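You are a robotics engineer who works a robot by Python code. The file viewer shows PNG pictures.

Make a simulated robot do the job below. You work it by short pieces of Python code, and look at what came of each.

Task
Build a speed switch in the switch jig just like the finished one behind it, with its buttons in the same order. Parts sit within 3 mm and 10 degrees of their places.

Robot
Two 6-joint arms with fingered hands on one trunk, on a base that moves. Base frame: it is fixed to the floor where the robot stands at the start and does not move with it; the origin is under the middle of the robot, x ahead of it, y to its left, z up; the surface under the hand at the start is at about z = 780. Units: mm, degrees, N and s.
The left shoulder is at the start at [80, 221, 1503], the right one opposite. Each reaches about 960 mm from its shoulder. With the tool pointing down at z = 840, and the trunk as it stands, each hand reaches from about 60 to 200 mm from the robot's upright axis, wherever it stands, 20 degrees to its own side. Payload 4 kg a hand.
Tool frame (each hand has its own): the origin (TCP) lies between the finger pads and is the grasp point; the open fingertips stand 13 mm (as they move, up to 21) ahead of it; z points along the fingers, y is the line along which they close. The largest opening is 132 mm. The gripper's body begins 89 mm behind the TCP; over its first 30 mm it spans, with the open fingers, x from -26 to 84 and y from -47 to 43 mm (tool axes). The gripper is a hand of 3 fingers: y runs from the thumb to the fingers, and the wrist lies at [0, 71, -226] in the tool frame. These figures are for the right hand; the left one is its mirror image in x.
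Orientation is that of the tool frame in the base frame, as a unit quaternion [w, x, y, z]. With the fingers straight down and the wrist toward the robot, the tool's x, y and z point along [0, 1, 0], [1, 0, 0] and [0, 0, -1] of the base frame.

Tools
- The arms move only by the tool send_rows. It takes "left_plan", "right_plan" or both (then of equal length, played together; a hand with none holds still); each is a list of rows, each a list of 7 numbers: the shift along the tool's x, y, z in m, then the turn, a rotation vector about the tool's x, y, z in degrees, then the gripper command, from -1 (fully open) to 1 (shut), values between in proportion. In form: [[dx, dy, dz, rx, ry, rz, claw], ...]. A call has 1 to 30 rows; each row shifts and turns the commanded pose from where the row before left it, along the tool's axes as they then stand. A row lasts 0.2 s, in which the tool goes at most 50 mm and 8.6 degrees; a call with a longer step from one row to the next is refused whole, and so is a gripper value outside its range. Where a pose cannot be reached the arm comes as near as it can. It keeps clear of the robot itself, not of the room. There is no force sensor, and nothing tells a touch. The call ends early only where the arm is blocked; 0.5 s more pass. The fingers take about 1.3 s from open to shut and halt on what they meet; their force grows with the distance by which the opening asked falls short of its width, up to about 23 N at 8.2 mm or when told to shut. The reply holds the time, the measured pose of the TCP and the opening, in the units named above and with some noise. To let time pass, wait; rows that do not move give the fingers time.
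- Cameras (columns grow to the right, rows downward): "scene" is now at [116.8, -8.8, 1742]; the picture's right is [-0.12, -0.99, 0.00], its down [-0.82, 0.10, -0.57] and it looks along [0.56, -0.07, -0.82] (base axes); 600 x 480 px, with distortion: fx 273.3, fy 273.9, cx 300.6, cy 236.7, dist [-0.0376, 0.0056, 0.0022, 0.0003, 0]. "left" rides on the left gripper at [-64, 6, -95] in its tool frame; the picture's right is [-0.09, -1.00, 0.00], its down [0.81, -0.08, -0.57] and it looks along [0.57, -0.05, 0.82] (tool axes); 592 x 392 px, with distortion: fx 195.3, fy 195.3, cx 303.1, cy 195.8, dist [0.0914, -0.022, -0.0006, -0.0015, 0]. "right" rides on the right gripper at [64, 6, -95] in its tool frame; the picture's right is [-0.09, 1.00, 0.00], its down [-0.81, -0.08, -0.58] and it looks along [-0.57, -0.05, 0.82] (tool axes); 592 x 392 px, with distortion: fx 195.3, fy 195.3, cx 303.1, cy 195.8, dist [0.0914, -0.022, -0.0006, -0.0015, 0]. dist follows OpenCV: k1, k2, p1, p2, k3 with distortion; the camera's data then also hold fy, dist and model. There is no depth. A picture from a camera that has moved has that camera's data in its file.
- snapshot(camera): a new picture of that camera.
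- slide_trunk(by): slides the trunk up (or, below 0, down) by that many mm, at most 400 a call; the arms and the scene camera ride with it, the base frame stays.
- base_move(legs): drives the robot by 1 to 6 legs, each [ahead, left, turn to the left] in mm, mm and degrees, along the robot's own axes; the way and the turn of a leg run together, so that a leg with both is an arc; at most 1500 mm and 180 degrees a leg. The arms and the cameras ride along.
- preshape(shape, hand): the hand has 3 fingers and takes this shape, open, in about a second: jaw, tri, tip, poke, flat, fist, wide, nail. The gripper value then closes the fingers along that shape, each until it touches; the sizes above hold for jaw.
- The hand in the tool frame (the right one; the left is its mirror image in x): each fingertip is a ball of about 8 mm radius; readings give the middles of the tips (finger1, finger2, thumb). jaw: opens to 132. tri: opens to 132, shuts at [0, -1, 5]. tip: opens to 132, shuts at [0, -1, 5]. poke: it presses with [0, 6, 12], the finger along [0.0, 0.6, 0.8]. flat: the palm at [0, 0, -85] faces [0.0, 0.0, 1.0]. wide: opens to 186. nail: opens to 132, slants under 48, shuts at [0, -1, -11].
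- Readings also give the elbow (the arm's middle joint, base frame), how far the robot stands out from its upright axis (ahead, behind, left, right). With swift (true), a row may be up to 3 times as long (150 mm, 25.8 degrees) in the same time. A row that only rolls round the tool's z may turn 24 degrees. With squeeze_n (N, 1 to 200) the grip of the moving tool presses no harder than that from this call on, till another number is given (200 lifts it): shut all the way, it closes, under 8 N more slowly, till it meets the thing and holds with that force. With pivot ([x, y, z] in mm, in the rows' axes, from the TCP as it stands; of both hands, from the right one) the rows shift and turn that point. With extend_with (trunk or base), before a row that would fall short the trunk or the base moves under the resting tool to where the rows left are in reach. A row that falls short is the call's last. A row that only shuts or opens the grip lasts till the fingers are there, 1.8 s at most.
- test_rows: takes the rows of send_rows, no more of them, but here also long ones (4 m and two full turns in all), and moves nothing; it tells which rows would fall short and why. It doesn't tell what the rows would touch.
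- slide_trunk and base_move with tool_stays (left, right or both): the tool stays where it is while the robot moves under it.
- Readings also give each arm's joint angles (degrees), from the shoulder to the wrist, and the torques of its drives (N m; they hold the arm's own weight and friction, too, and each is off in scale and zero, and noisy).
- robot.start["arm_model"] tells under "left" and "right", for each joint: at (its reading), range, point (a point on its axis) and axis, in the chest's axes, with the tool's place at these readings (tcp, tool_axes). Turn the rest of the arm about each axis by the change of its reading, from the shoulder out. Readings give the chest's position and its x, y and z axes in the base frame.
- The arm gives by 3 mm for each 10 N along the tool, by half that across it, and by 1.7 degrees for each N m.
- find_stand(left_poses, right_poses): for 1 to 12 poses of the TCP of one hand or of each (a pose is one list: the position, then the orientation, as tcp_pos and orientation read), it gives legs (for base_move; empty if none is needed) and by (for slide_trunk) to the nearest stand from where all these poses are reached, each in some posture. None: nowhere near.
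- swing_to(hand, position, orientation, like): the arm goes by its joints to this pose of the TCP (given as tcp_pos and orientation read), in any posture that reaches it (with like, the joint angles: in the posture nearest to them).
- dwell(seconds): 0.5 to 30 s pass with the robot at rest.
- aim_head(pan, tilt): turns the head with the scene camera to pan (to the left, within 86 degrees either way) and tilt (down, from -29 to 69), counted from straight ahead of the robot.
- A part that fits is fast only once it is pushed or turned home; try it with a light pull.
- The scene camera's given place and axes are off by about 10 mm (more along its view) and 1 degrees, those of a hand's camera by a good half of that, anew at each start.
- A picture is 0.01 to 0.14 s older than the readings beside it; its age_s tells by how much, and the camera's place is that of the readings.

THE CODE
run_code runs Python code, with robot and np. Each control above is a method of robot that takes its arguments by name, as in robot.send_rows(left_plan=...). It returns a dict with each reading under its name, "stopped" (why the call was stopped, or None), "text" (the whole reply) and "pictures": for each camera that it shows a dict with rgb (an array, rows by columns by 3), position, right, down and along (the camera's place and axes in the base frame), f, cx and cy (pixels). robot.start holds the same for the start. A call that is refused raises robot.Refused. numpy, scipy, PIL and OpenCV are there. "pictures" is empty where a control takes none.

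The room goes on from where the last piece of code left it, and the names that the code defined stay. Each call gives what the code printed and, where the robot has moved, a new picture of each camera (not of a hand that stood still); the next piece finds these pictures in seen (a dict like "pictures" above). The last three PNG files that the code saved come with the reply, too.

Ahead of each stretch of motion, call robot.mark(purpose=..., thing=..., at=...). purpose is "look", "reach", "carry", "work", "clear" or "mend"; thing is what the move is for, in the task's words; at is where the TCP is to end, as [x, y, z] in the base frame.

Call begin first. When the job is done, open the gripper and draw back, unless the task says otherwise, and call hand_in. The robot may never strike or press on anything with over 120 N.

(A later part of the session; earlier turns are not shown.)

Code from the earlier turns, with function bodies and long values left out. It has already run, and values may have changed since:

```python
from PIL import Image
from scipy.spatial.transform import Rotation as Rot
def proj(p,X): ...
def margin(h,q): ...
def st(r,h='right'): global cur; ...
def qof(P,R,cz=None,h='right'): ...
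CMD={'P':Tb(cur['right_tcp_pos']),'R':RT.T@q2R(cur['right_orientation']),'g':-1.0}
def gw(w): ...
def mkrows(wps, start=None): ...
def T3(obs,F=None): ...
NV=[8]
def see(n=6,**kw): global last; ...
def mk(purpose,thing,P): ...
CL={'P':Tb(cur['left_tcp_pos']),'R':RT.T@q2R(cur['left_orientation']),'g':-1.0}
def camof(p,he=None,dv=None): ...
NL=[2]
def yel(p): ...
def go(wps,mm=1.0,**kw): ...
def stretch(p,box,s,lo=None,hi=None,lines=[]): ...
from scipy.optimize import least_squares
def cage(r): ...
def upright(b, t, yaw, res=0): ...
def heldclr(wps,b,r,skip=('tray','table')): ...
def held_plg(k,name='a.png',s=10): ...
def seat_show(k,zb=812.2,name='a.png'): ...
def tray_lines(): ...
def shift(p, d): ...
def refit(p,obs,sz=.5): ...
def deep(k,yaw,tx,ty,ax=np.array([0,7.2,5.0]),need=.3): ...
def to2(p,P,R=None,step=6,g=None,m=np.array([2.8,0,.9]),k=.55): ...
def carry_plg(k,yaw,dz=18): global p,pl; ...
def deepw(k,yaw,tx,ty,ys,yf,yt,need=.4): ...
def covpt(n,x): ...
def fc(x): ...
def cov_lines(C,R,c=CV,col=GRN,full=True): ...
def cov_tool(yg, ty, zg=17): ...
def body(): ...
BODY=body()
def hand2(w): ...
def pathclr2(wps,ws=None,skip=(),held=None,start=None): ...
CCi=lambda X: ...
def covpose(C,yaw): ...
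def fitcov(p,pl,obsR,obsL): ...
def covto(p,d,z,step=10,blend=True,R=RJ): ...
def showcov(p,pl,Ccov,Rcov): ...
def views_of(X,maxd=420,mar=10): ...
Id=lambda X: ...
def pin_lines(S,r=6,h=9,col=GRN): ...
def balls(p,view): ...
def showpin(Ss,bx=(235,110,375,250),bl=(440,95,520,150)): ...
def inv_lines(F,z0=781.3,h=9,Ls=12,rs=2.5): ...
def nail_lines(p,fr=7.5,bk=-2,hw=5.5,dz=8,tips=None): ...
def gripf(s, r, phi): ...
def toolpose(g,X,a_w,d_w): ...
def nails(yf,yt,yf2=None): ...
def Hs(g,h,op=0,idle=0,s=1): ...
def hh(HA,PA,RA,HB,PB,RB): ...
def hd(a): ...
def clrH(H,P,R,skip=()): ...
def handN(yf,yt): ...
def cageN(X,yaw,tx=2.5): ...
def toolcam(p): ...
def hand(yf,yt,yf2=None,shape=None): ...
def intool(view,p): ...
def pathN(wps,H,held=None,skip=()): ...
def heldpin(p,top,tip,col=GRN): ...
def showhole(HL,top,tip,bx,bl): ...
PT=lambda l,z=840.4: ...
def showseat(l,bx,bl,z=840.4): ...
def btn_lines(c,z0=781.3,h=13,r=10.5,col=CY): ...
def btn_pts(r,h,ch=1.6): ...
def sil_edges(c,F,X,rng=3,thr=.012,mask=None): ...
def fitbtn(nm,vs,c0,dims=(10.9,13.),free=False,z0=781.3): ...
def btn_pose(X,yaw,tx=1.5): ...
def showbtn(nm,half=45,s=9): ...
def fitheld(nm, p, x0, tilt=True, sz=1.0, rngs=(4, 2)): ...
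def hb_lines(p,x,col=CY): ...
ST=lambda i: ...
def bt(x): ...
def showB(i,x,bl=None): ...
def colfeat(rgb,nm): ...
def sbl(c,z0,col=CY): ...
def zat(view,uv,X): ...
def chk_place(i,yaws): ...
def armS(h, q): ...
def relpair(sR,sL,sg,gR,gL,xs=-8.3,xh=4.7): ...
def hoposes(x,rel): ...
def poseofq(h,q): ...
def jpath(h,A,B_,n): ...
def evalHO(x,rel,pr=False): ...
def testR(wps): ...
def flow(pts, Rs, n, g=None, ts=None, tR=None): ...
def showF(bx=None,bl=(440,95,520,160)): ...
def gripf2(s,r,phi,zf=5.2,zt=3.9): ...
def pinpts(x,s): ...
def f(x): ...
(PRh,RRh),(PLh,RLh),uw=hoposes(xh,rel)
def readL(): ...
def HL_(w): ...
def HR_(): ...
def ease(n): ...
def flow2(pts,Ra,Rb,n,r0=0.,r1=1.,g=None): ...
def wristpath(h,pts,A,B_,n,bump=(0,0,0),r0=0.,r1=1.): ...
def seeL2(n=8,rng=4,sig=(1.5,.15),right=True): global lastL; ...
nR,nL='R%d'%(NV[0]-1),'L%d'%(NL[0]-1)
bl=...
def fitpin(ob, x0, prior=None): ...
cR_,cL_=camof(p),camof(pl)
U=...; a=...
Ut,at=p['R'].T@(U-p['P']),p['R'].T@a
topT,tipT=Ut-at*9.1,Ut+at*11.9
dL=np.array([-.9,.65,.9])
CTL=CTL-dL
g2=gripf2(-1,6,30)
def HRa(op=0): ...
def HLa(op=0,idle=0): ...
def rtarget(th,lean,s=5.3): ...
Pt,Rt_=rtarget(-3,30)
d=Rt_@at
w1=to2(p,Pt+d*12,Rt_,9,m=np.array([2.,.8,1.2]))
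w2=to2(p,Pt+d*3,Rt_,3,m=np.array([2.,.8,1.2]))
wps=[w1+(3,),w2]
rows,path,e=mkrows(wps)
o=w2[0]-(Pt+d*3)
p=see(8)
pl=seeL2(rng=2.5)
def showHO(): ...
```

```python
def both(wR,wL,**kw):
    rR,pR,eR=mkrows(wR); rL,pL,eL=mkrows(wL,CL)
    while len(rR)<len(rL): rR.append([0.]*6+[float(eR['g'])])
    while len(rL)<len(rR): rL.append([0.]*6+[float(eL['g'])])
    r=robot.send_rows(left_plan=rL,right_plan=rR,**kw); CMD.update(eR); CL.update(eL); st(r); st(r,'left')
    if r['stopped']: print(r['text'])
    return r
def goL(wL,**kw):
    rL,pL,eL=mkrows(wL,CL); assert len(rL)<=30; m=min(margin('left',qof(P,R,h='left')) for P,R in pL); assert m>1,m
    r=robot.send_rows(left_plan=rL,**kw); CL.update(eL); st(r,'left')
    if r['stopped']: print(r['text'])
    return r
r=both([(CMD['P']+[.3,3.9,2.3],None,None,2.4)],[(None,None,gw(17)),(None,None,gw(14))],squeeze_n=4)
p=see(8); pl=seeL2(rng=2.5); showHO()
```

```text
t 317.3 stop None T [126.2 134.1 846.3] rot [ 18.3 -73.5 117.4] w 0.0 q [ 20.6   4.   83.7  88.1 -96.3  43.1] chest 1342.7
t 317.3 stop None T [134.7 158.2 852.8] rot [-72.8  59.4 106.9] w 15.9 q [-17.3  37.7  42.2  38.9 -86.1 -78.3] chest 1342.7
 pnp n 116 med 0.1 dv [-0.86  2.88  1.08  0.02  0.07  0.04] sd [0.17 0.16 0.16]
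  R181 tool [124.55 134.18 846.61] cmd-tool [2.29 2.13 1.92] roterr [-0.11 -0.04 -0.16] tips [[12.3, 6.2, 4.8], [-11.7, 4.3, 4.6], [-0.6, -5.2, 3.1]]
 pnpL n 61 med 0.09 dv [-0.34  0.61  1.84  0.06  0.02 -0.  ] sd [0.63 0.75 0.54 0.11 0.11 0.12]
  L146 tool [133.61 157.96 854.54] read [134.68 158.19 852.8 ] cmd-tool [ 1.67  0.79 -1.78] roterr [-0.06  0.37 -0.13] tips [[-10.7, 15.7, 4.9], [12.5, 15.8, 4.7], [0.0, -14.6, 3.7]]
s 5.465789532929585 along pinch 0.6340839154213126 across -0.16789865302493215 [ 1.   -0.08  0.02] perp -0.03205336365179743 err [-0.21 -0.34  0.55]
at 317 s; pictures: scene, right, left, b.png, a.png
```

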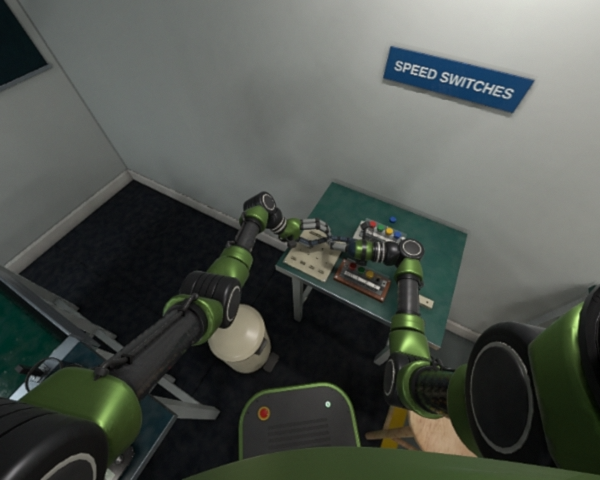

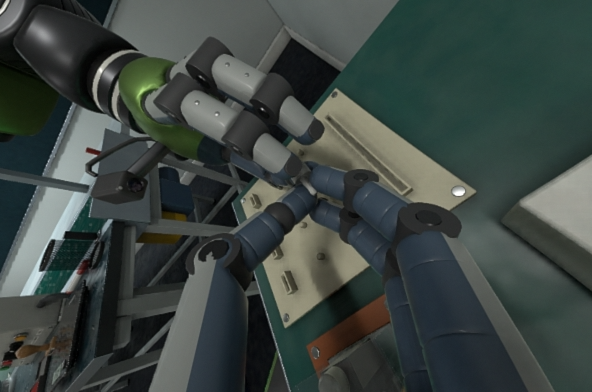

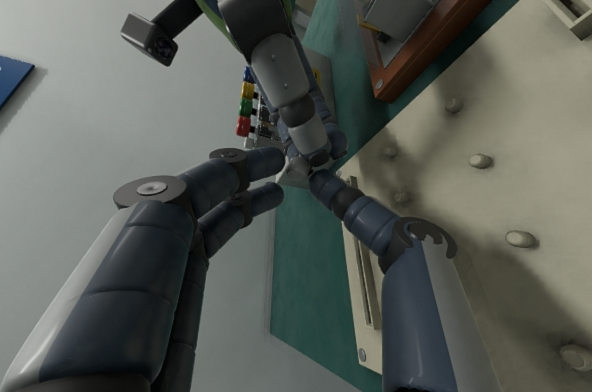

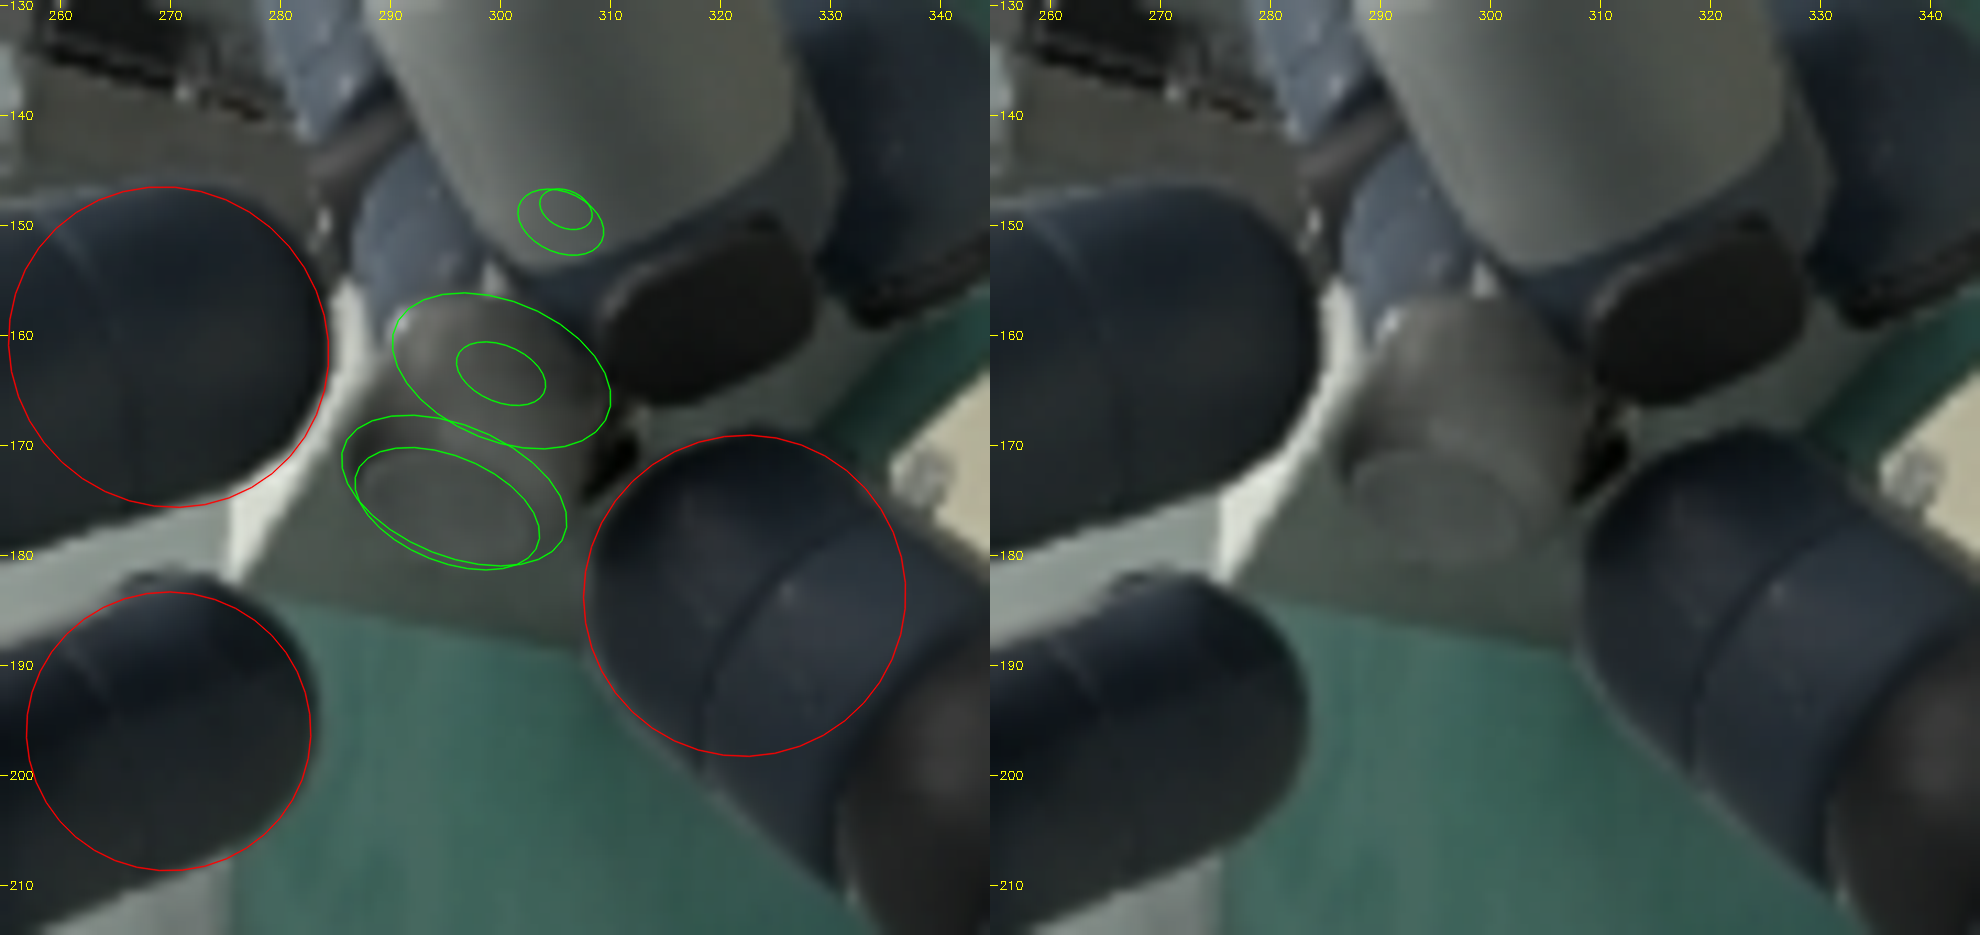

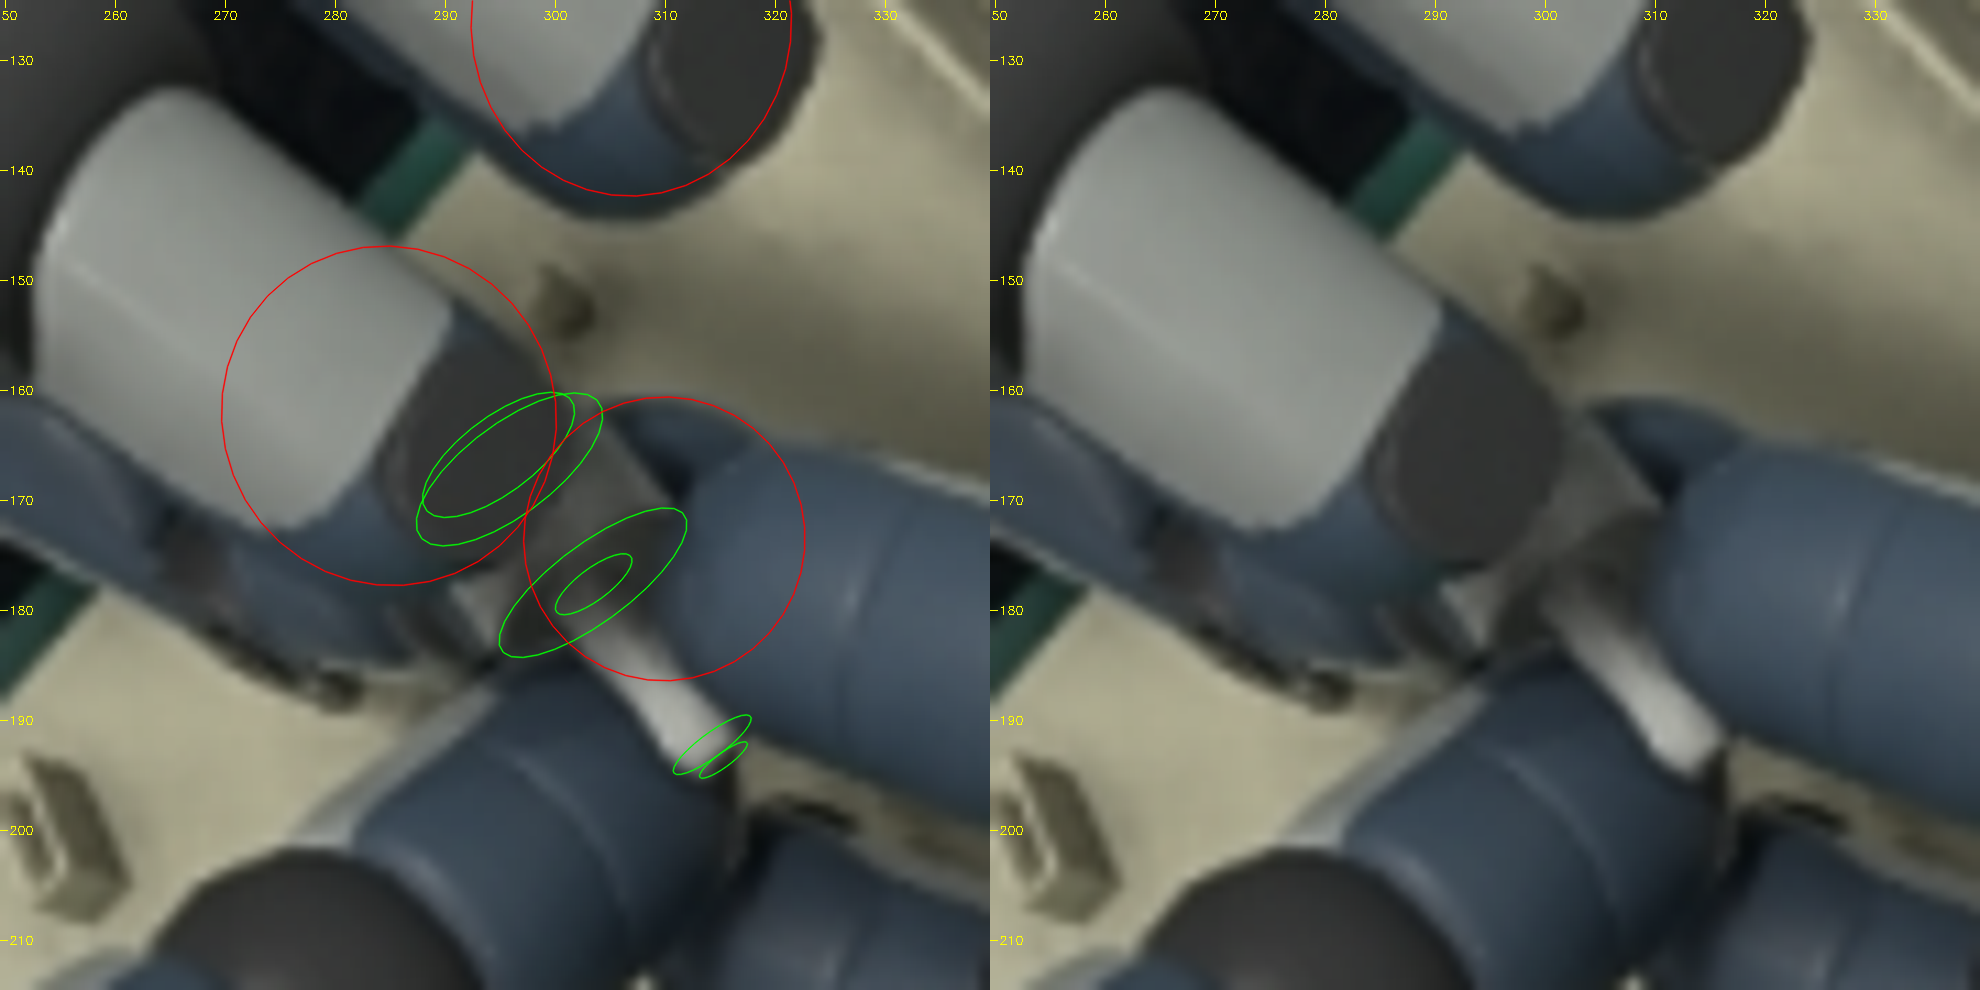

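```python
r=goL([(None,None,1.0)],squeeze_n=4)
cur=r
p=see(8); pl=seeL2(rng=2.5); showHO()
```

```text
t 318.3 stop None T [134.7 158.1 852.9] rot [-72.8  59.4 106.9] w 2.7 q [-17.3  37.7  42.2  38.9 -86.2 -78.2] chest 1342.7
 pnp n 114 med 0.08 dv [-0.86  2.83  1.08  0.02  0.07  0.03] sd [0.17 0.16 0.16]
  R182 tool [124.53 134.24 846.51] cmd-tool [2.31 2.07 2.02] roterr [-0.1  -0.04 -0.16] tips [[12.3, 6.2, 4.8], [-11.7, 4.3, 4.6], [-0.6, -5.2, 3.1]]
 pnpL n 55 med 0.09 dv [-0.45  0.74  1.85  0.05  0.03  0.02] sd [0.65 0.77 0.55 0.12 0.11 0.12]
  L147 tool [133.55 158.01 854.67] read [134.72 158.1  852.9 ] cmd-tool [ 1.73  0.74 -1.91] roterr [-0.08  0.38 -0.12] tips [[-12.2, 11.4, 5.3], [12.1, 6.2, 3.8], [-0.3, -10.4, 3.8]]
s 5.526414590761719 along pinch 0.4186242492345779 across -0.1370985190403968 [ 1.   -0.08  0.02] perp -0.062079492301610605 err [-0.17 -0.33  0.32]
at 318 s; pictures: scene, left, b.png, a.png
```

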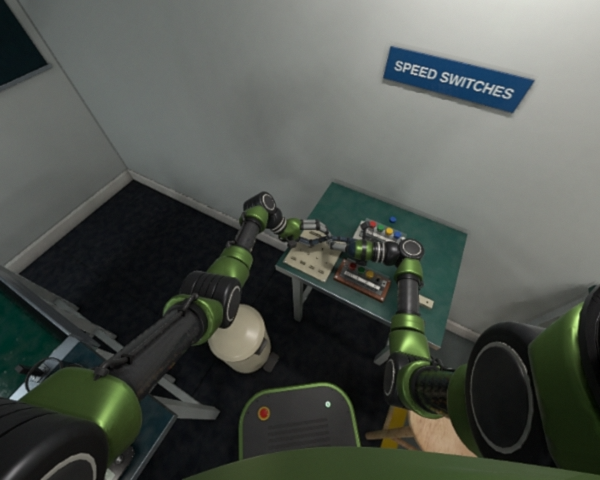

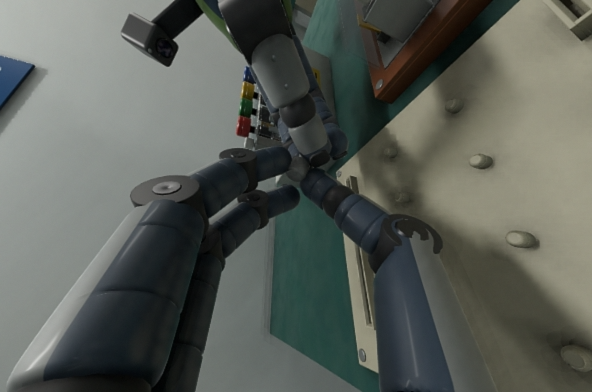

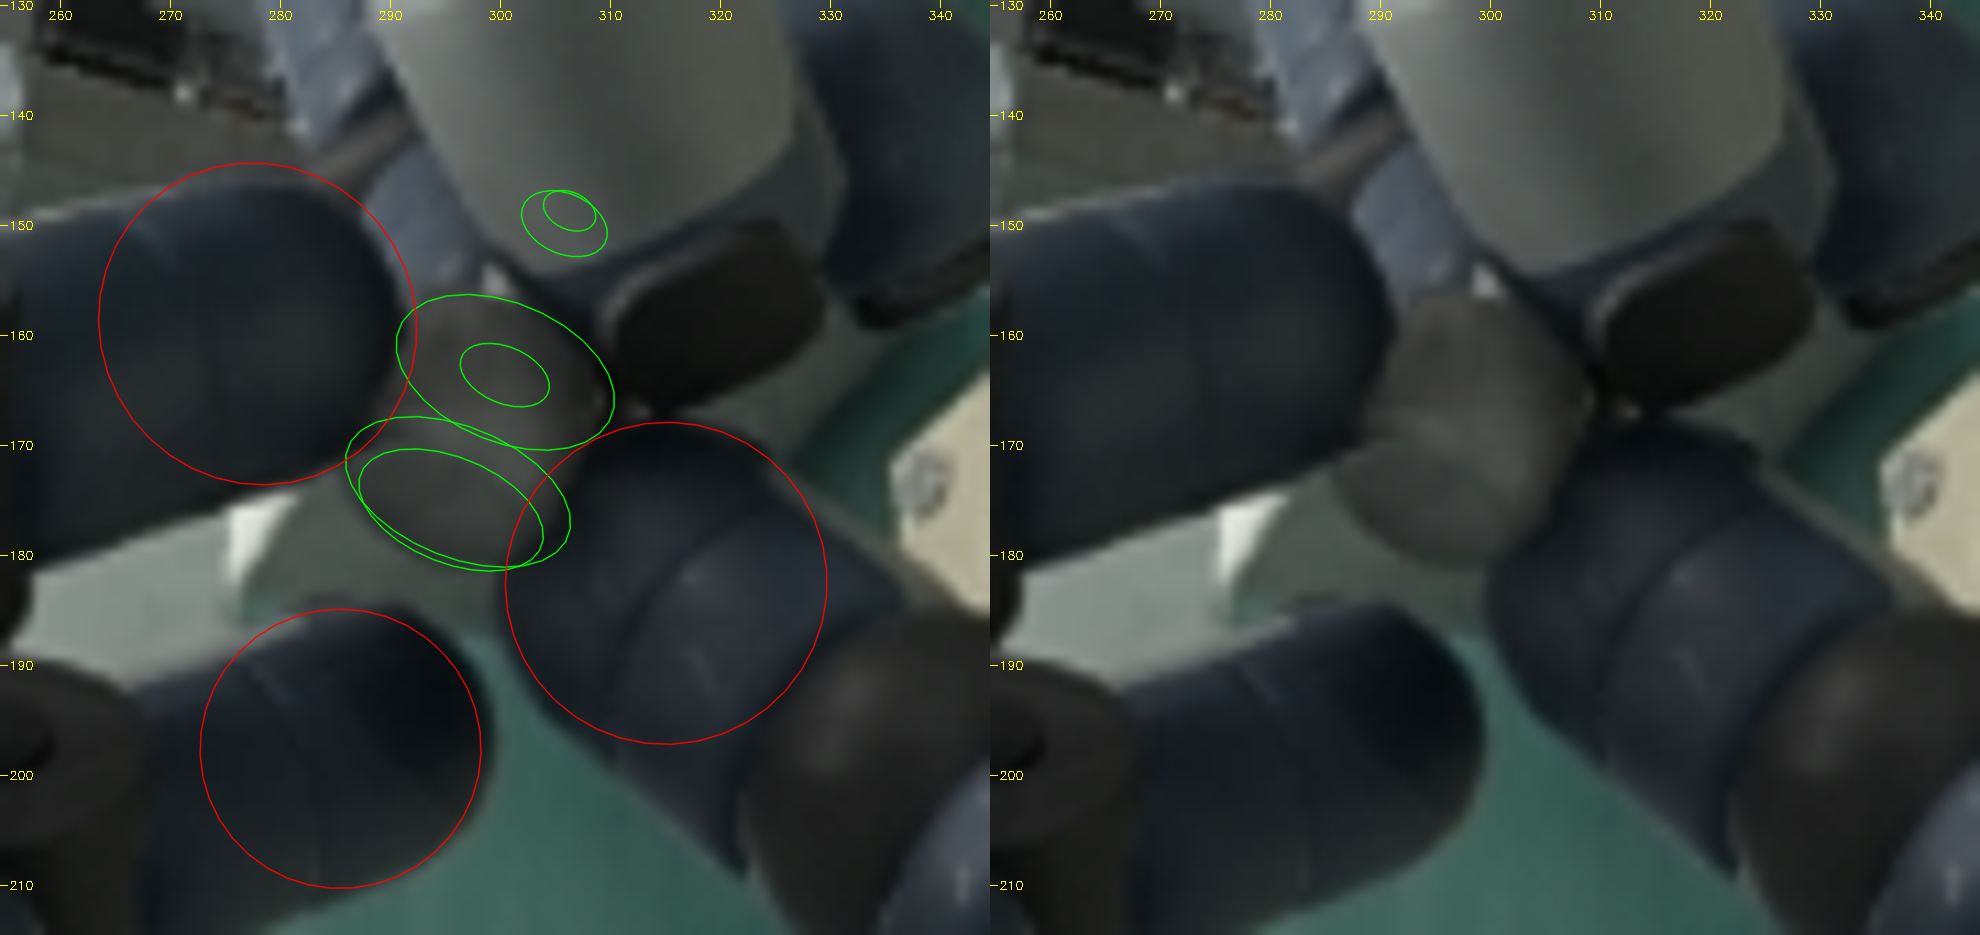

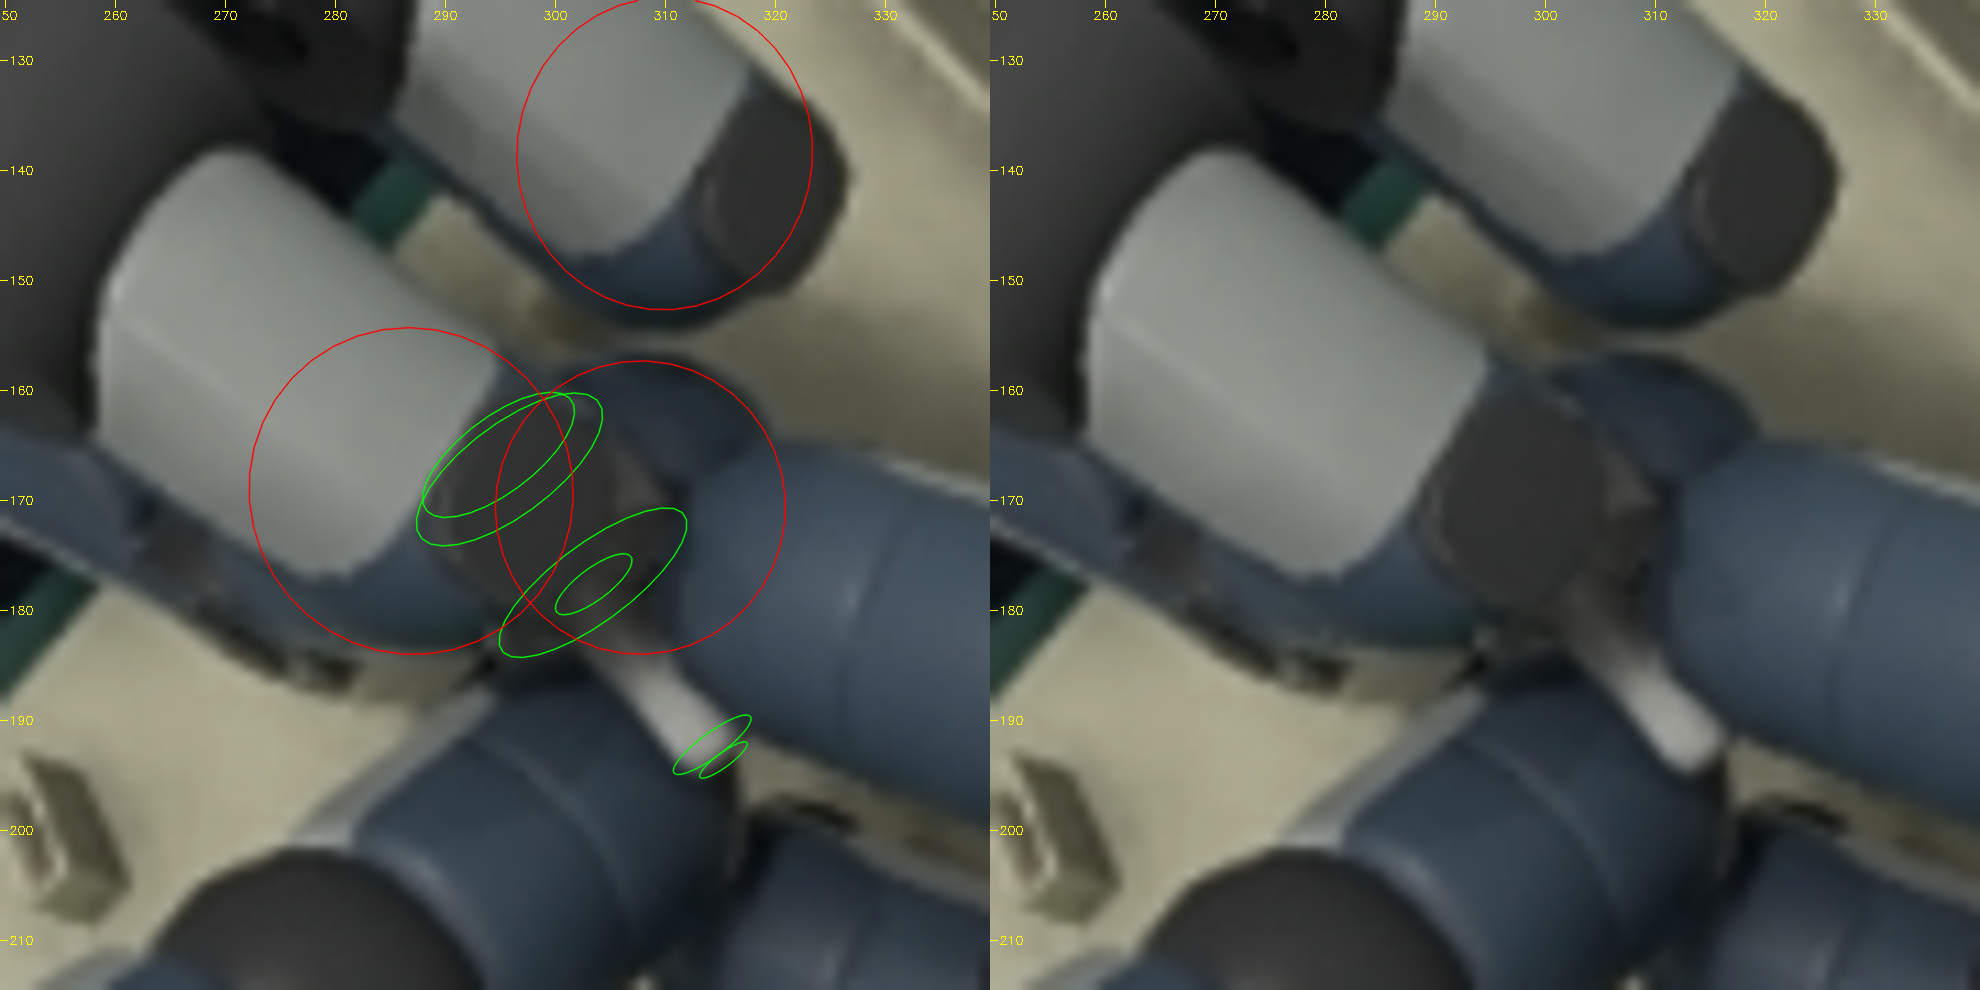

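```python
U=p['P']+p['R']@Ut; a=p['R']@at
UL,aLt=pl['R'].T@(U-pl['P']),pl['R'].T@a; print('pin in left',UL,aLt)
P0=CMD['P'].copy()
wps=[(P0+a*8,None,None,4),(P0+a*14+[0,-4,3],None,None,8),(P0+a*14+[0,-22,14],None,None,12)]
rows,path,e=mkrows(wps); o=CMD['P']-p['P']
pinS=np.array([np.r_[UL+aLt*s,2.45] for s in np.linspace(0,11,8)])
print([round(hh(HRa(4.5),P-o,R,HLa(-1.5,5),pl['P'],pl['R']),1) for P,R in [(P0,CMD['R'])]+path],[round(hh(HRa(4.5),P-o,R,pinS,pl['P'],pl['R']),1) for P,R in [(P0,CMD['R'])]+path],[clrH(HRa(),P-o,R) for P,R in path],[round(margin('right',qof(P,R))) for P,R in path])
mk('mend','screw (cover pin) that fell',wps[-1][0]-o)
r=go([(None,None,gw(7))])
p=see(8); pl=seeL2(rng=2.5); showHO()
```

```text
pin in left [-8.84 -1.03  9.3 ] [-0.44 -0.25  0.86]
[np.float64(4.3), np.float64(6.6), np.float64(8.6), np.float64(11.9), np.float64(15.0), np.float64(17.7), np.float64(22.1)] [np.float64(2.1), np.float64(2.1), np.float64(2.3), np.float64(3.4), np.float64(5.9), np.float64(11.9), np.float64(20.0)] [(18.8, 'jb1'), (17.6, 'jb1'), (18.5, 'jb1'), (19.2, 'jb2'), (19.7, 'jcover'), (19.3, 'jcover')] [19, 18, 17, 17, 15, 14]
t 319.3 stop None T [126.2 134.1 846.2] rot [ 18.  -73.7 117.4] w 5.5 q [ 20.6   4.   83.7  88.1 -96.3  43.1] chest 1342.7
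 pnp n 114 med 0.09 dv [-0.93  2.91  1.14  0.01  0.06  0.03] sd [0.17 0.17 0.16]
  R183 tool [124.55 134.12 846.56] cmd-tool [2.29 2.19 1.97] roterr [-0.11 -0.05 -0.17] tips [[12.8, 11.1, 5.8], [-11.8, 7.5, 4.5], [0.1, -10.2, 3.1]]
 pnpL n 55 med 0.09 dv [-0.46  0.68  1.82  0.05  0.02  0.02] sd [0.65 0.76 0.55 0.12 0.11 0.12]
  L148 tool [133.56 158.18 854.64] read [134.73 158.32 852.8 ] cmd-tool [ 1.71  0.57 -1.88] roterr [-0.07  0.37 -0.12] tips [[-11.7, 13.2, 6.5], [11.7, 4.7, 3.6], [0.2, -8.6, 4.0]]
s 5.768051103596311 along pinch 0.5752669645767835 across -0.10662308046576527 [ 1.   -0.08  0.02] perp -0.047949903477659414 err [-0.17 -0.61  0.4 ]
at 319 s; pictures: scene, right, b.png, a.png
```

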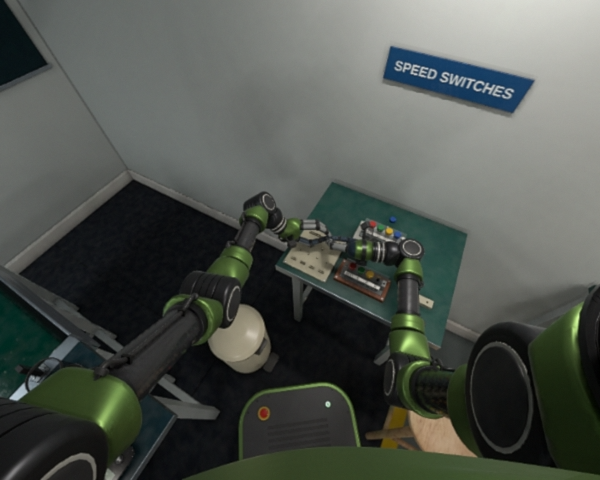

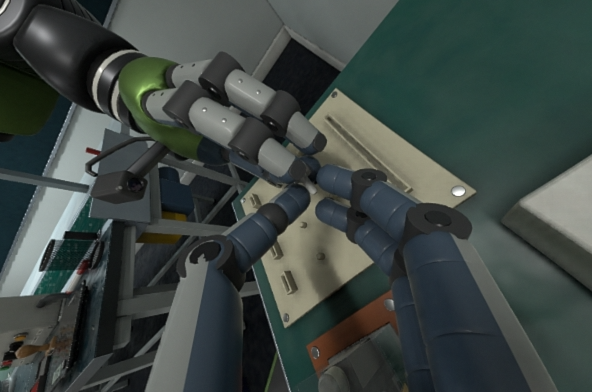

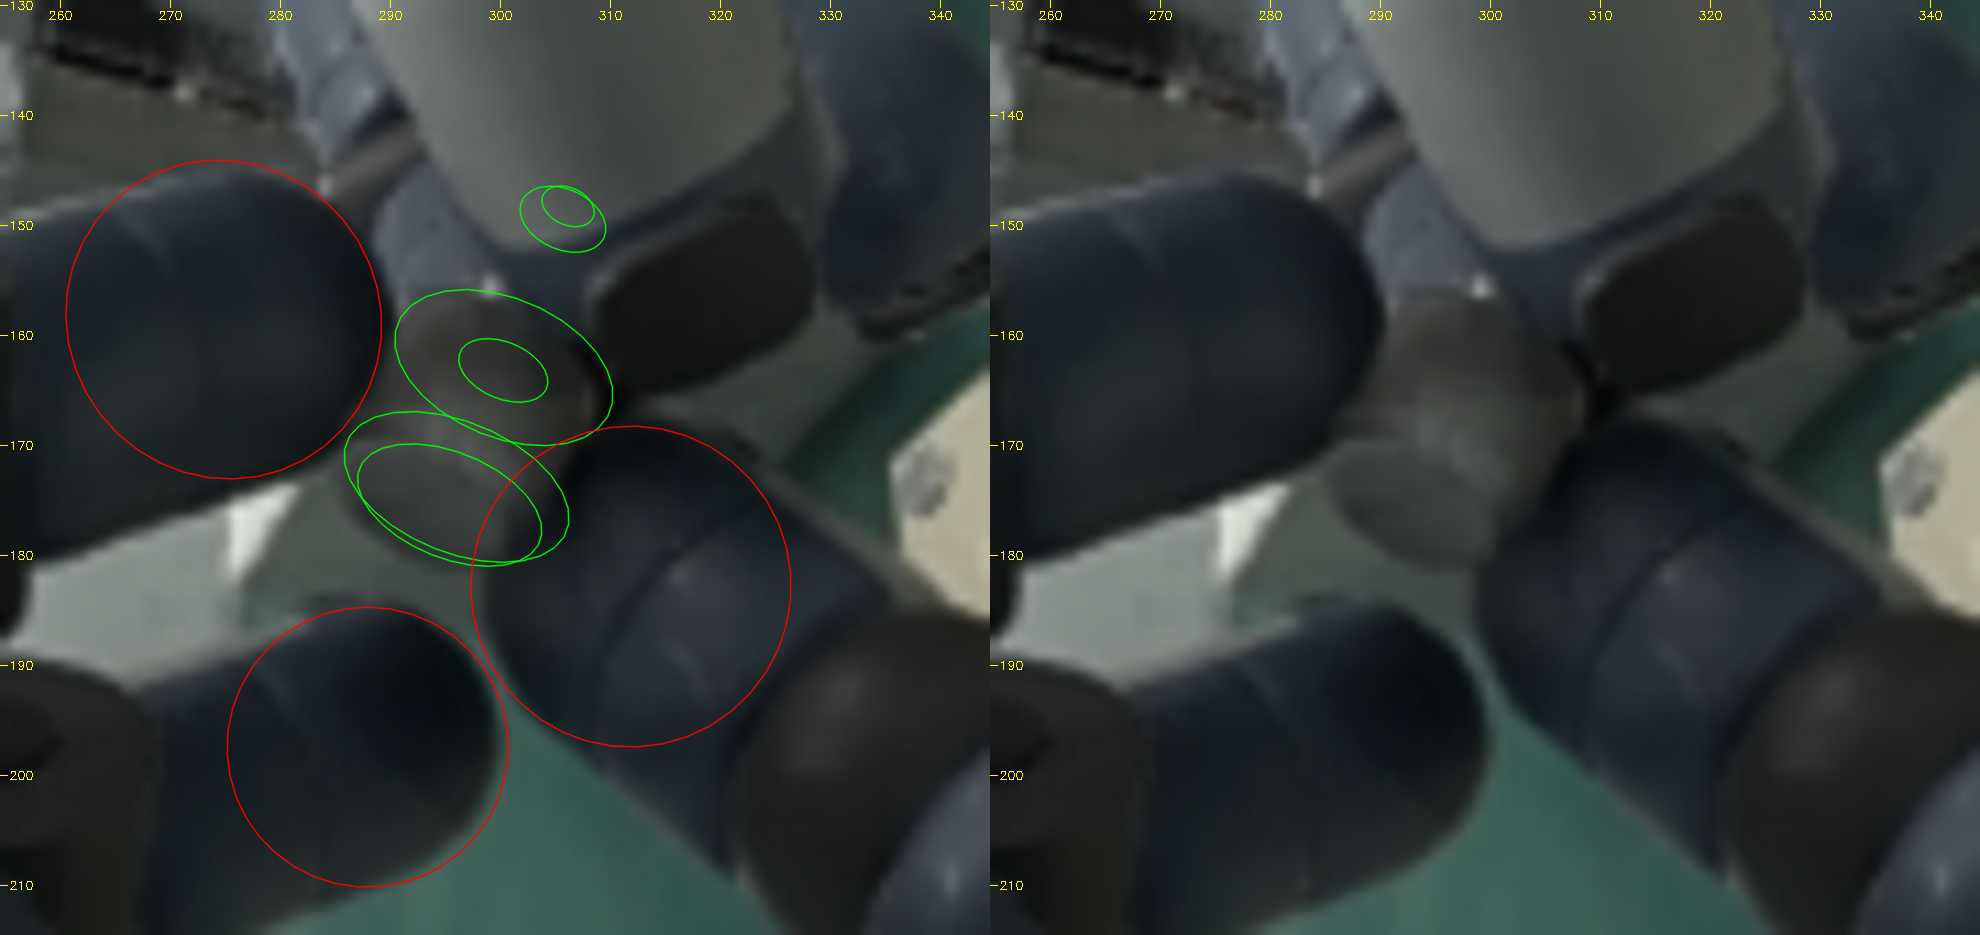

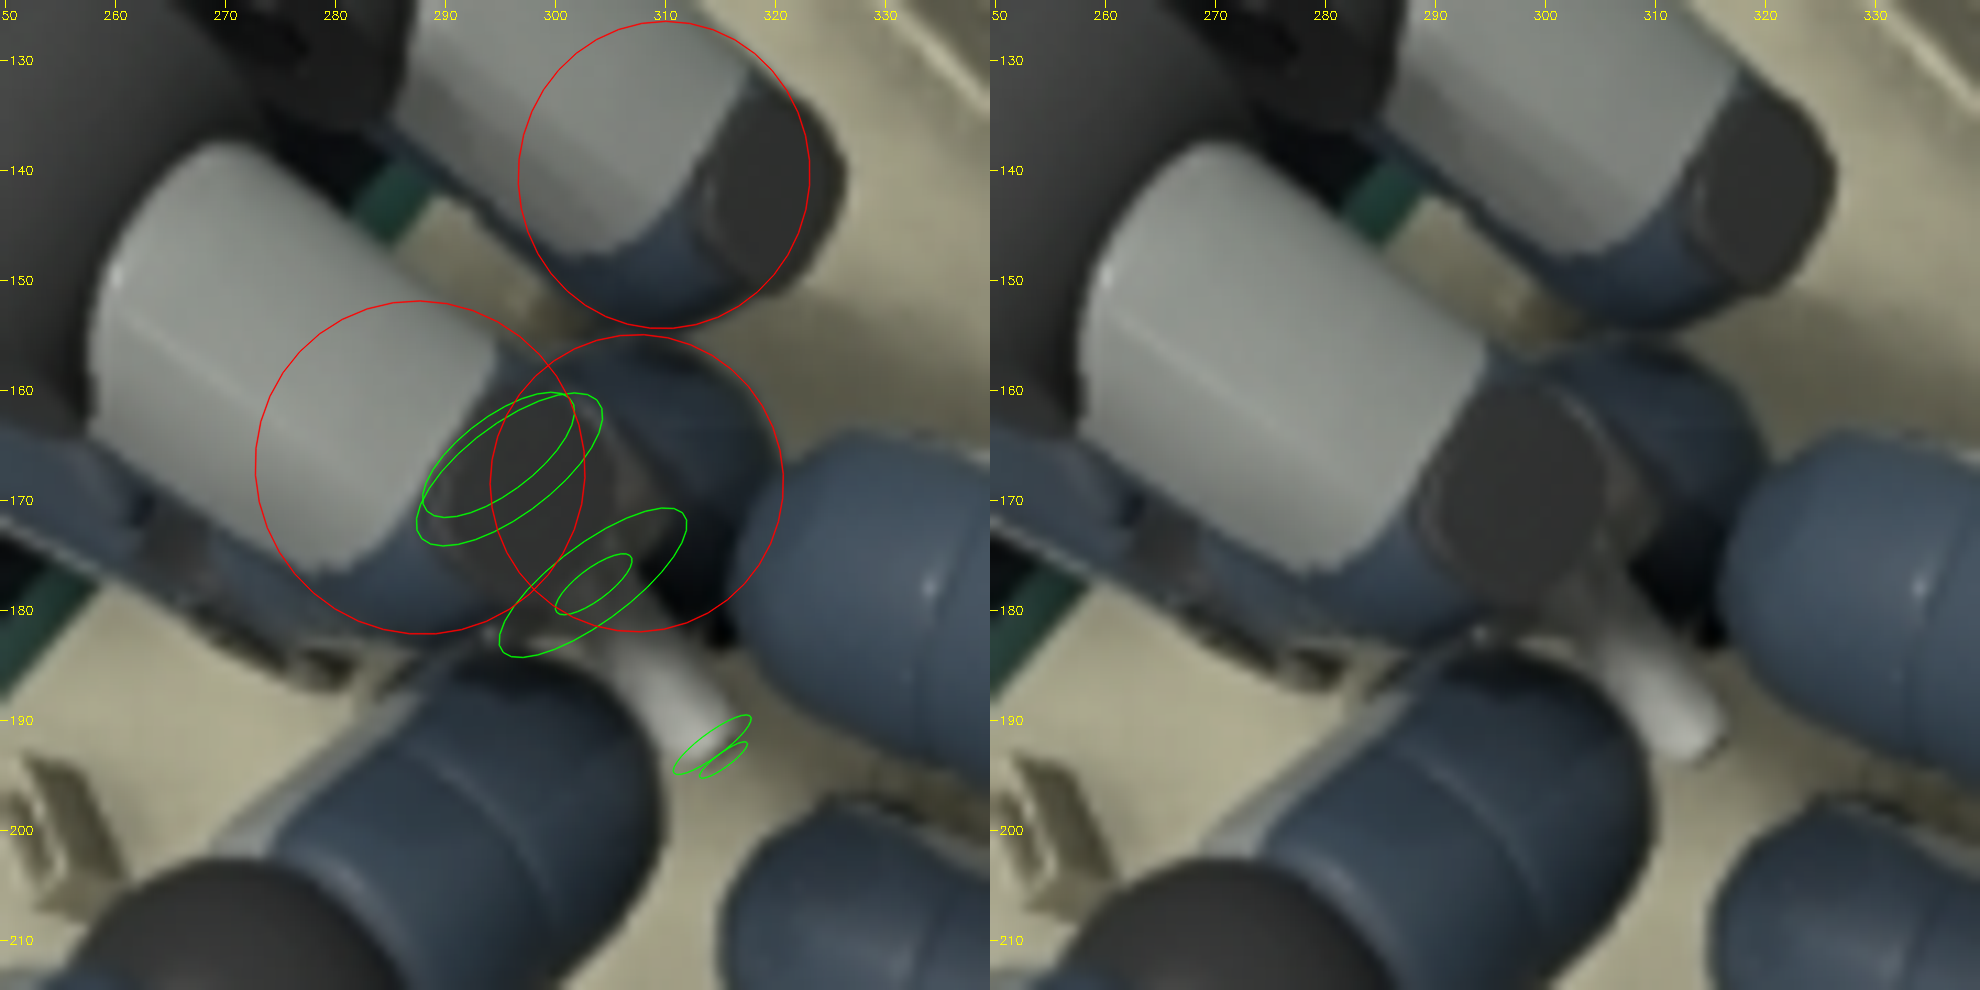

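```python
wps=[(P0+a*8,None,gw(11),4),(P0+a*14+[0,-4,3],None,gw(14),8),(P0+a*14+[0,-22,14],None,gw(18),12)]
r=go(wps)
p=see(8); pl=seeL2(rng=2.5)
topL,tipL=UL-aLt*9.1,UL+aLt*11.9
def showLP(extra=[],sR=14,sL=14,hw=28):
    L=heldpin(pl,topL,tipL)+extra; X=pl['P']+pl['R']@(UL+aLt*4)
    for view,fn,s in ((pl,'b.png',sL),(p,'a.png',sR)):
        u_=proj(camof(view),X); bx=(int(u_[0]-hw),int(u_[1]-hw),int(u_[0]+hw),int(u_[1]+hw))
        if min(bx)<0 or bx[2]>592 or bx[3]>392: print('out of view',fn,u_); continue
        Image.fromarray(np.concatenate([stretch(view,bx,s,lines=L),stretch(view,bx,s)],1)).save(fn)
showLP(sR=17,sL=17)
```

```text
t 321.0 stop None T [126.1  98.2 855.6] rot [ 17.9 -73.6 117.3] w 18.7 q [  25.6    2.5   87.1   88.3 -101.3   44.9] chest 1342.7
 pnp n 167 med 0.09 dv [-1.23  1.35  0.1  -0.1  -0.01 -0.02] sd [0.16 0.14 0.18]
  R184 tool [123.33  98.58 856.11] cmd-tool [2.48 2.48 2.01] roterr [-0.13 -0.05 -0.15] tips [[12.2, 16.9, 4.1], [-12.2, 17.5, 4.2], [-0.6, -18.2, 3.6]]
 pnpL n 77 med 0.09 dv [-0.59  0.95  2.16  0.05  0.07  0.02] sd [0.58 0.62 0.45 0.1  0.11 0.11]
  L149 tool [133.26 158.29 854.91] read [134.68 158.19 852.8 ] cmd-tool [ 2.01  0.46 -2.15] roterr [-0.07  0.42 -0.11] tips [[-11.7, 12.2, 6.4], [11.7, 4.7, 3.6], [0.2, -8.6, 4.0]]
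at 321 s; pictures: scene, right, b.png, a.png
```

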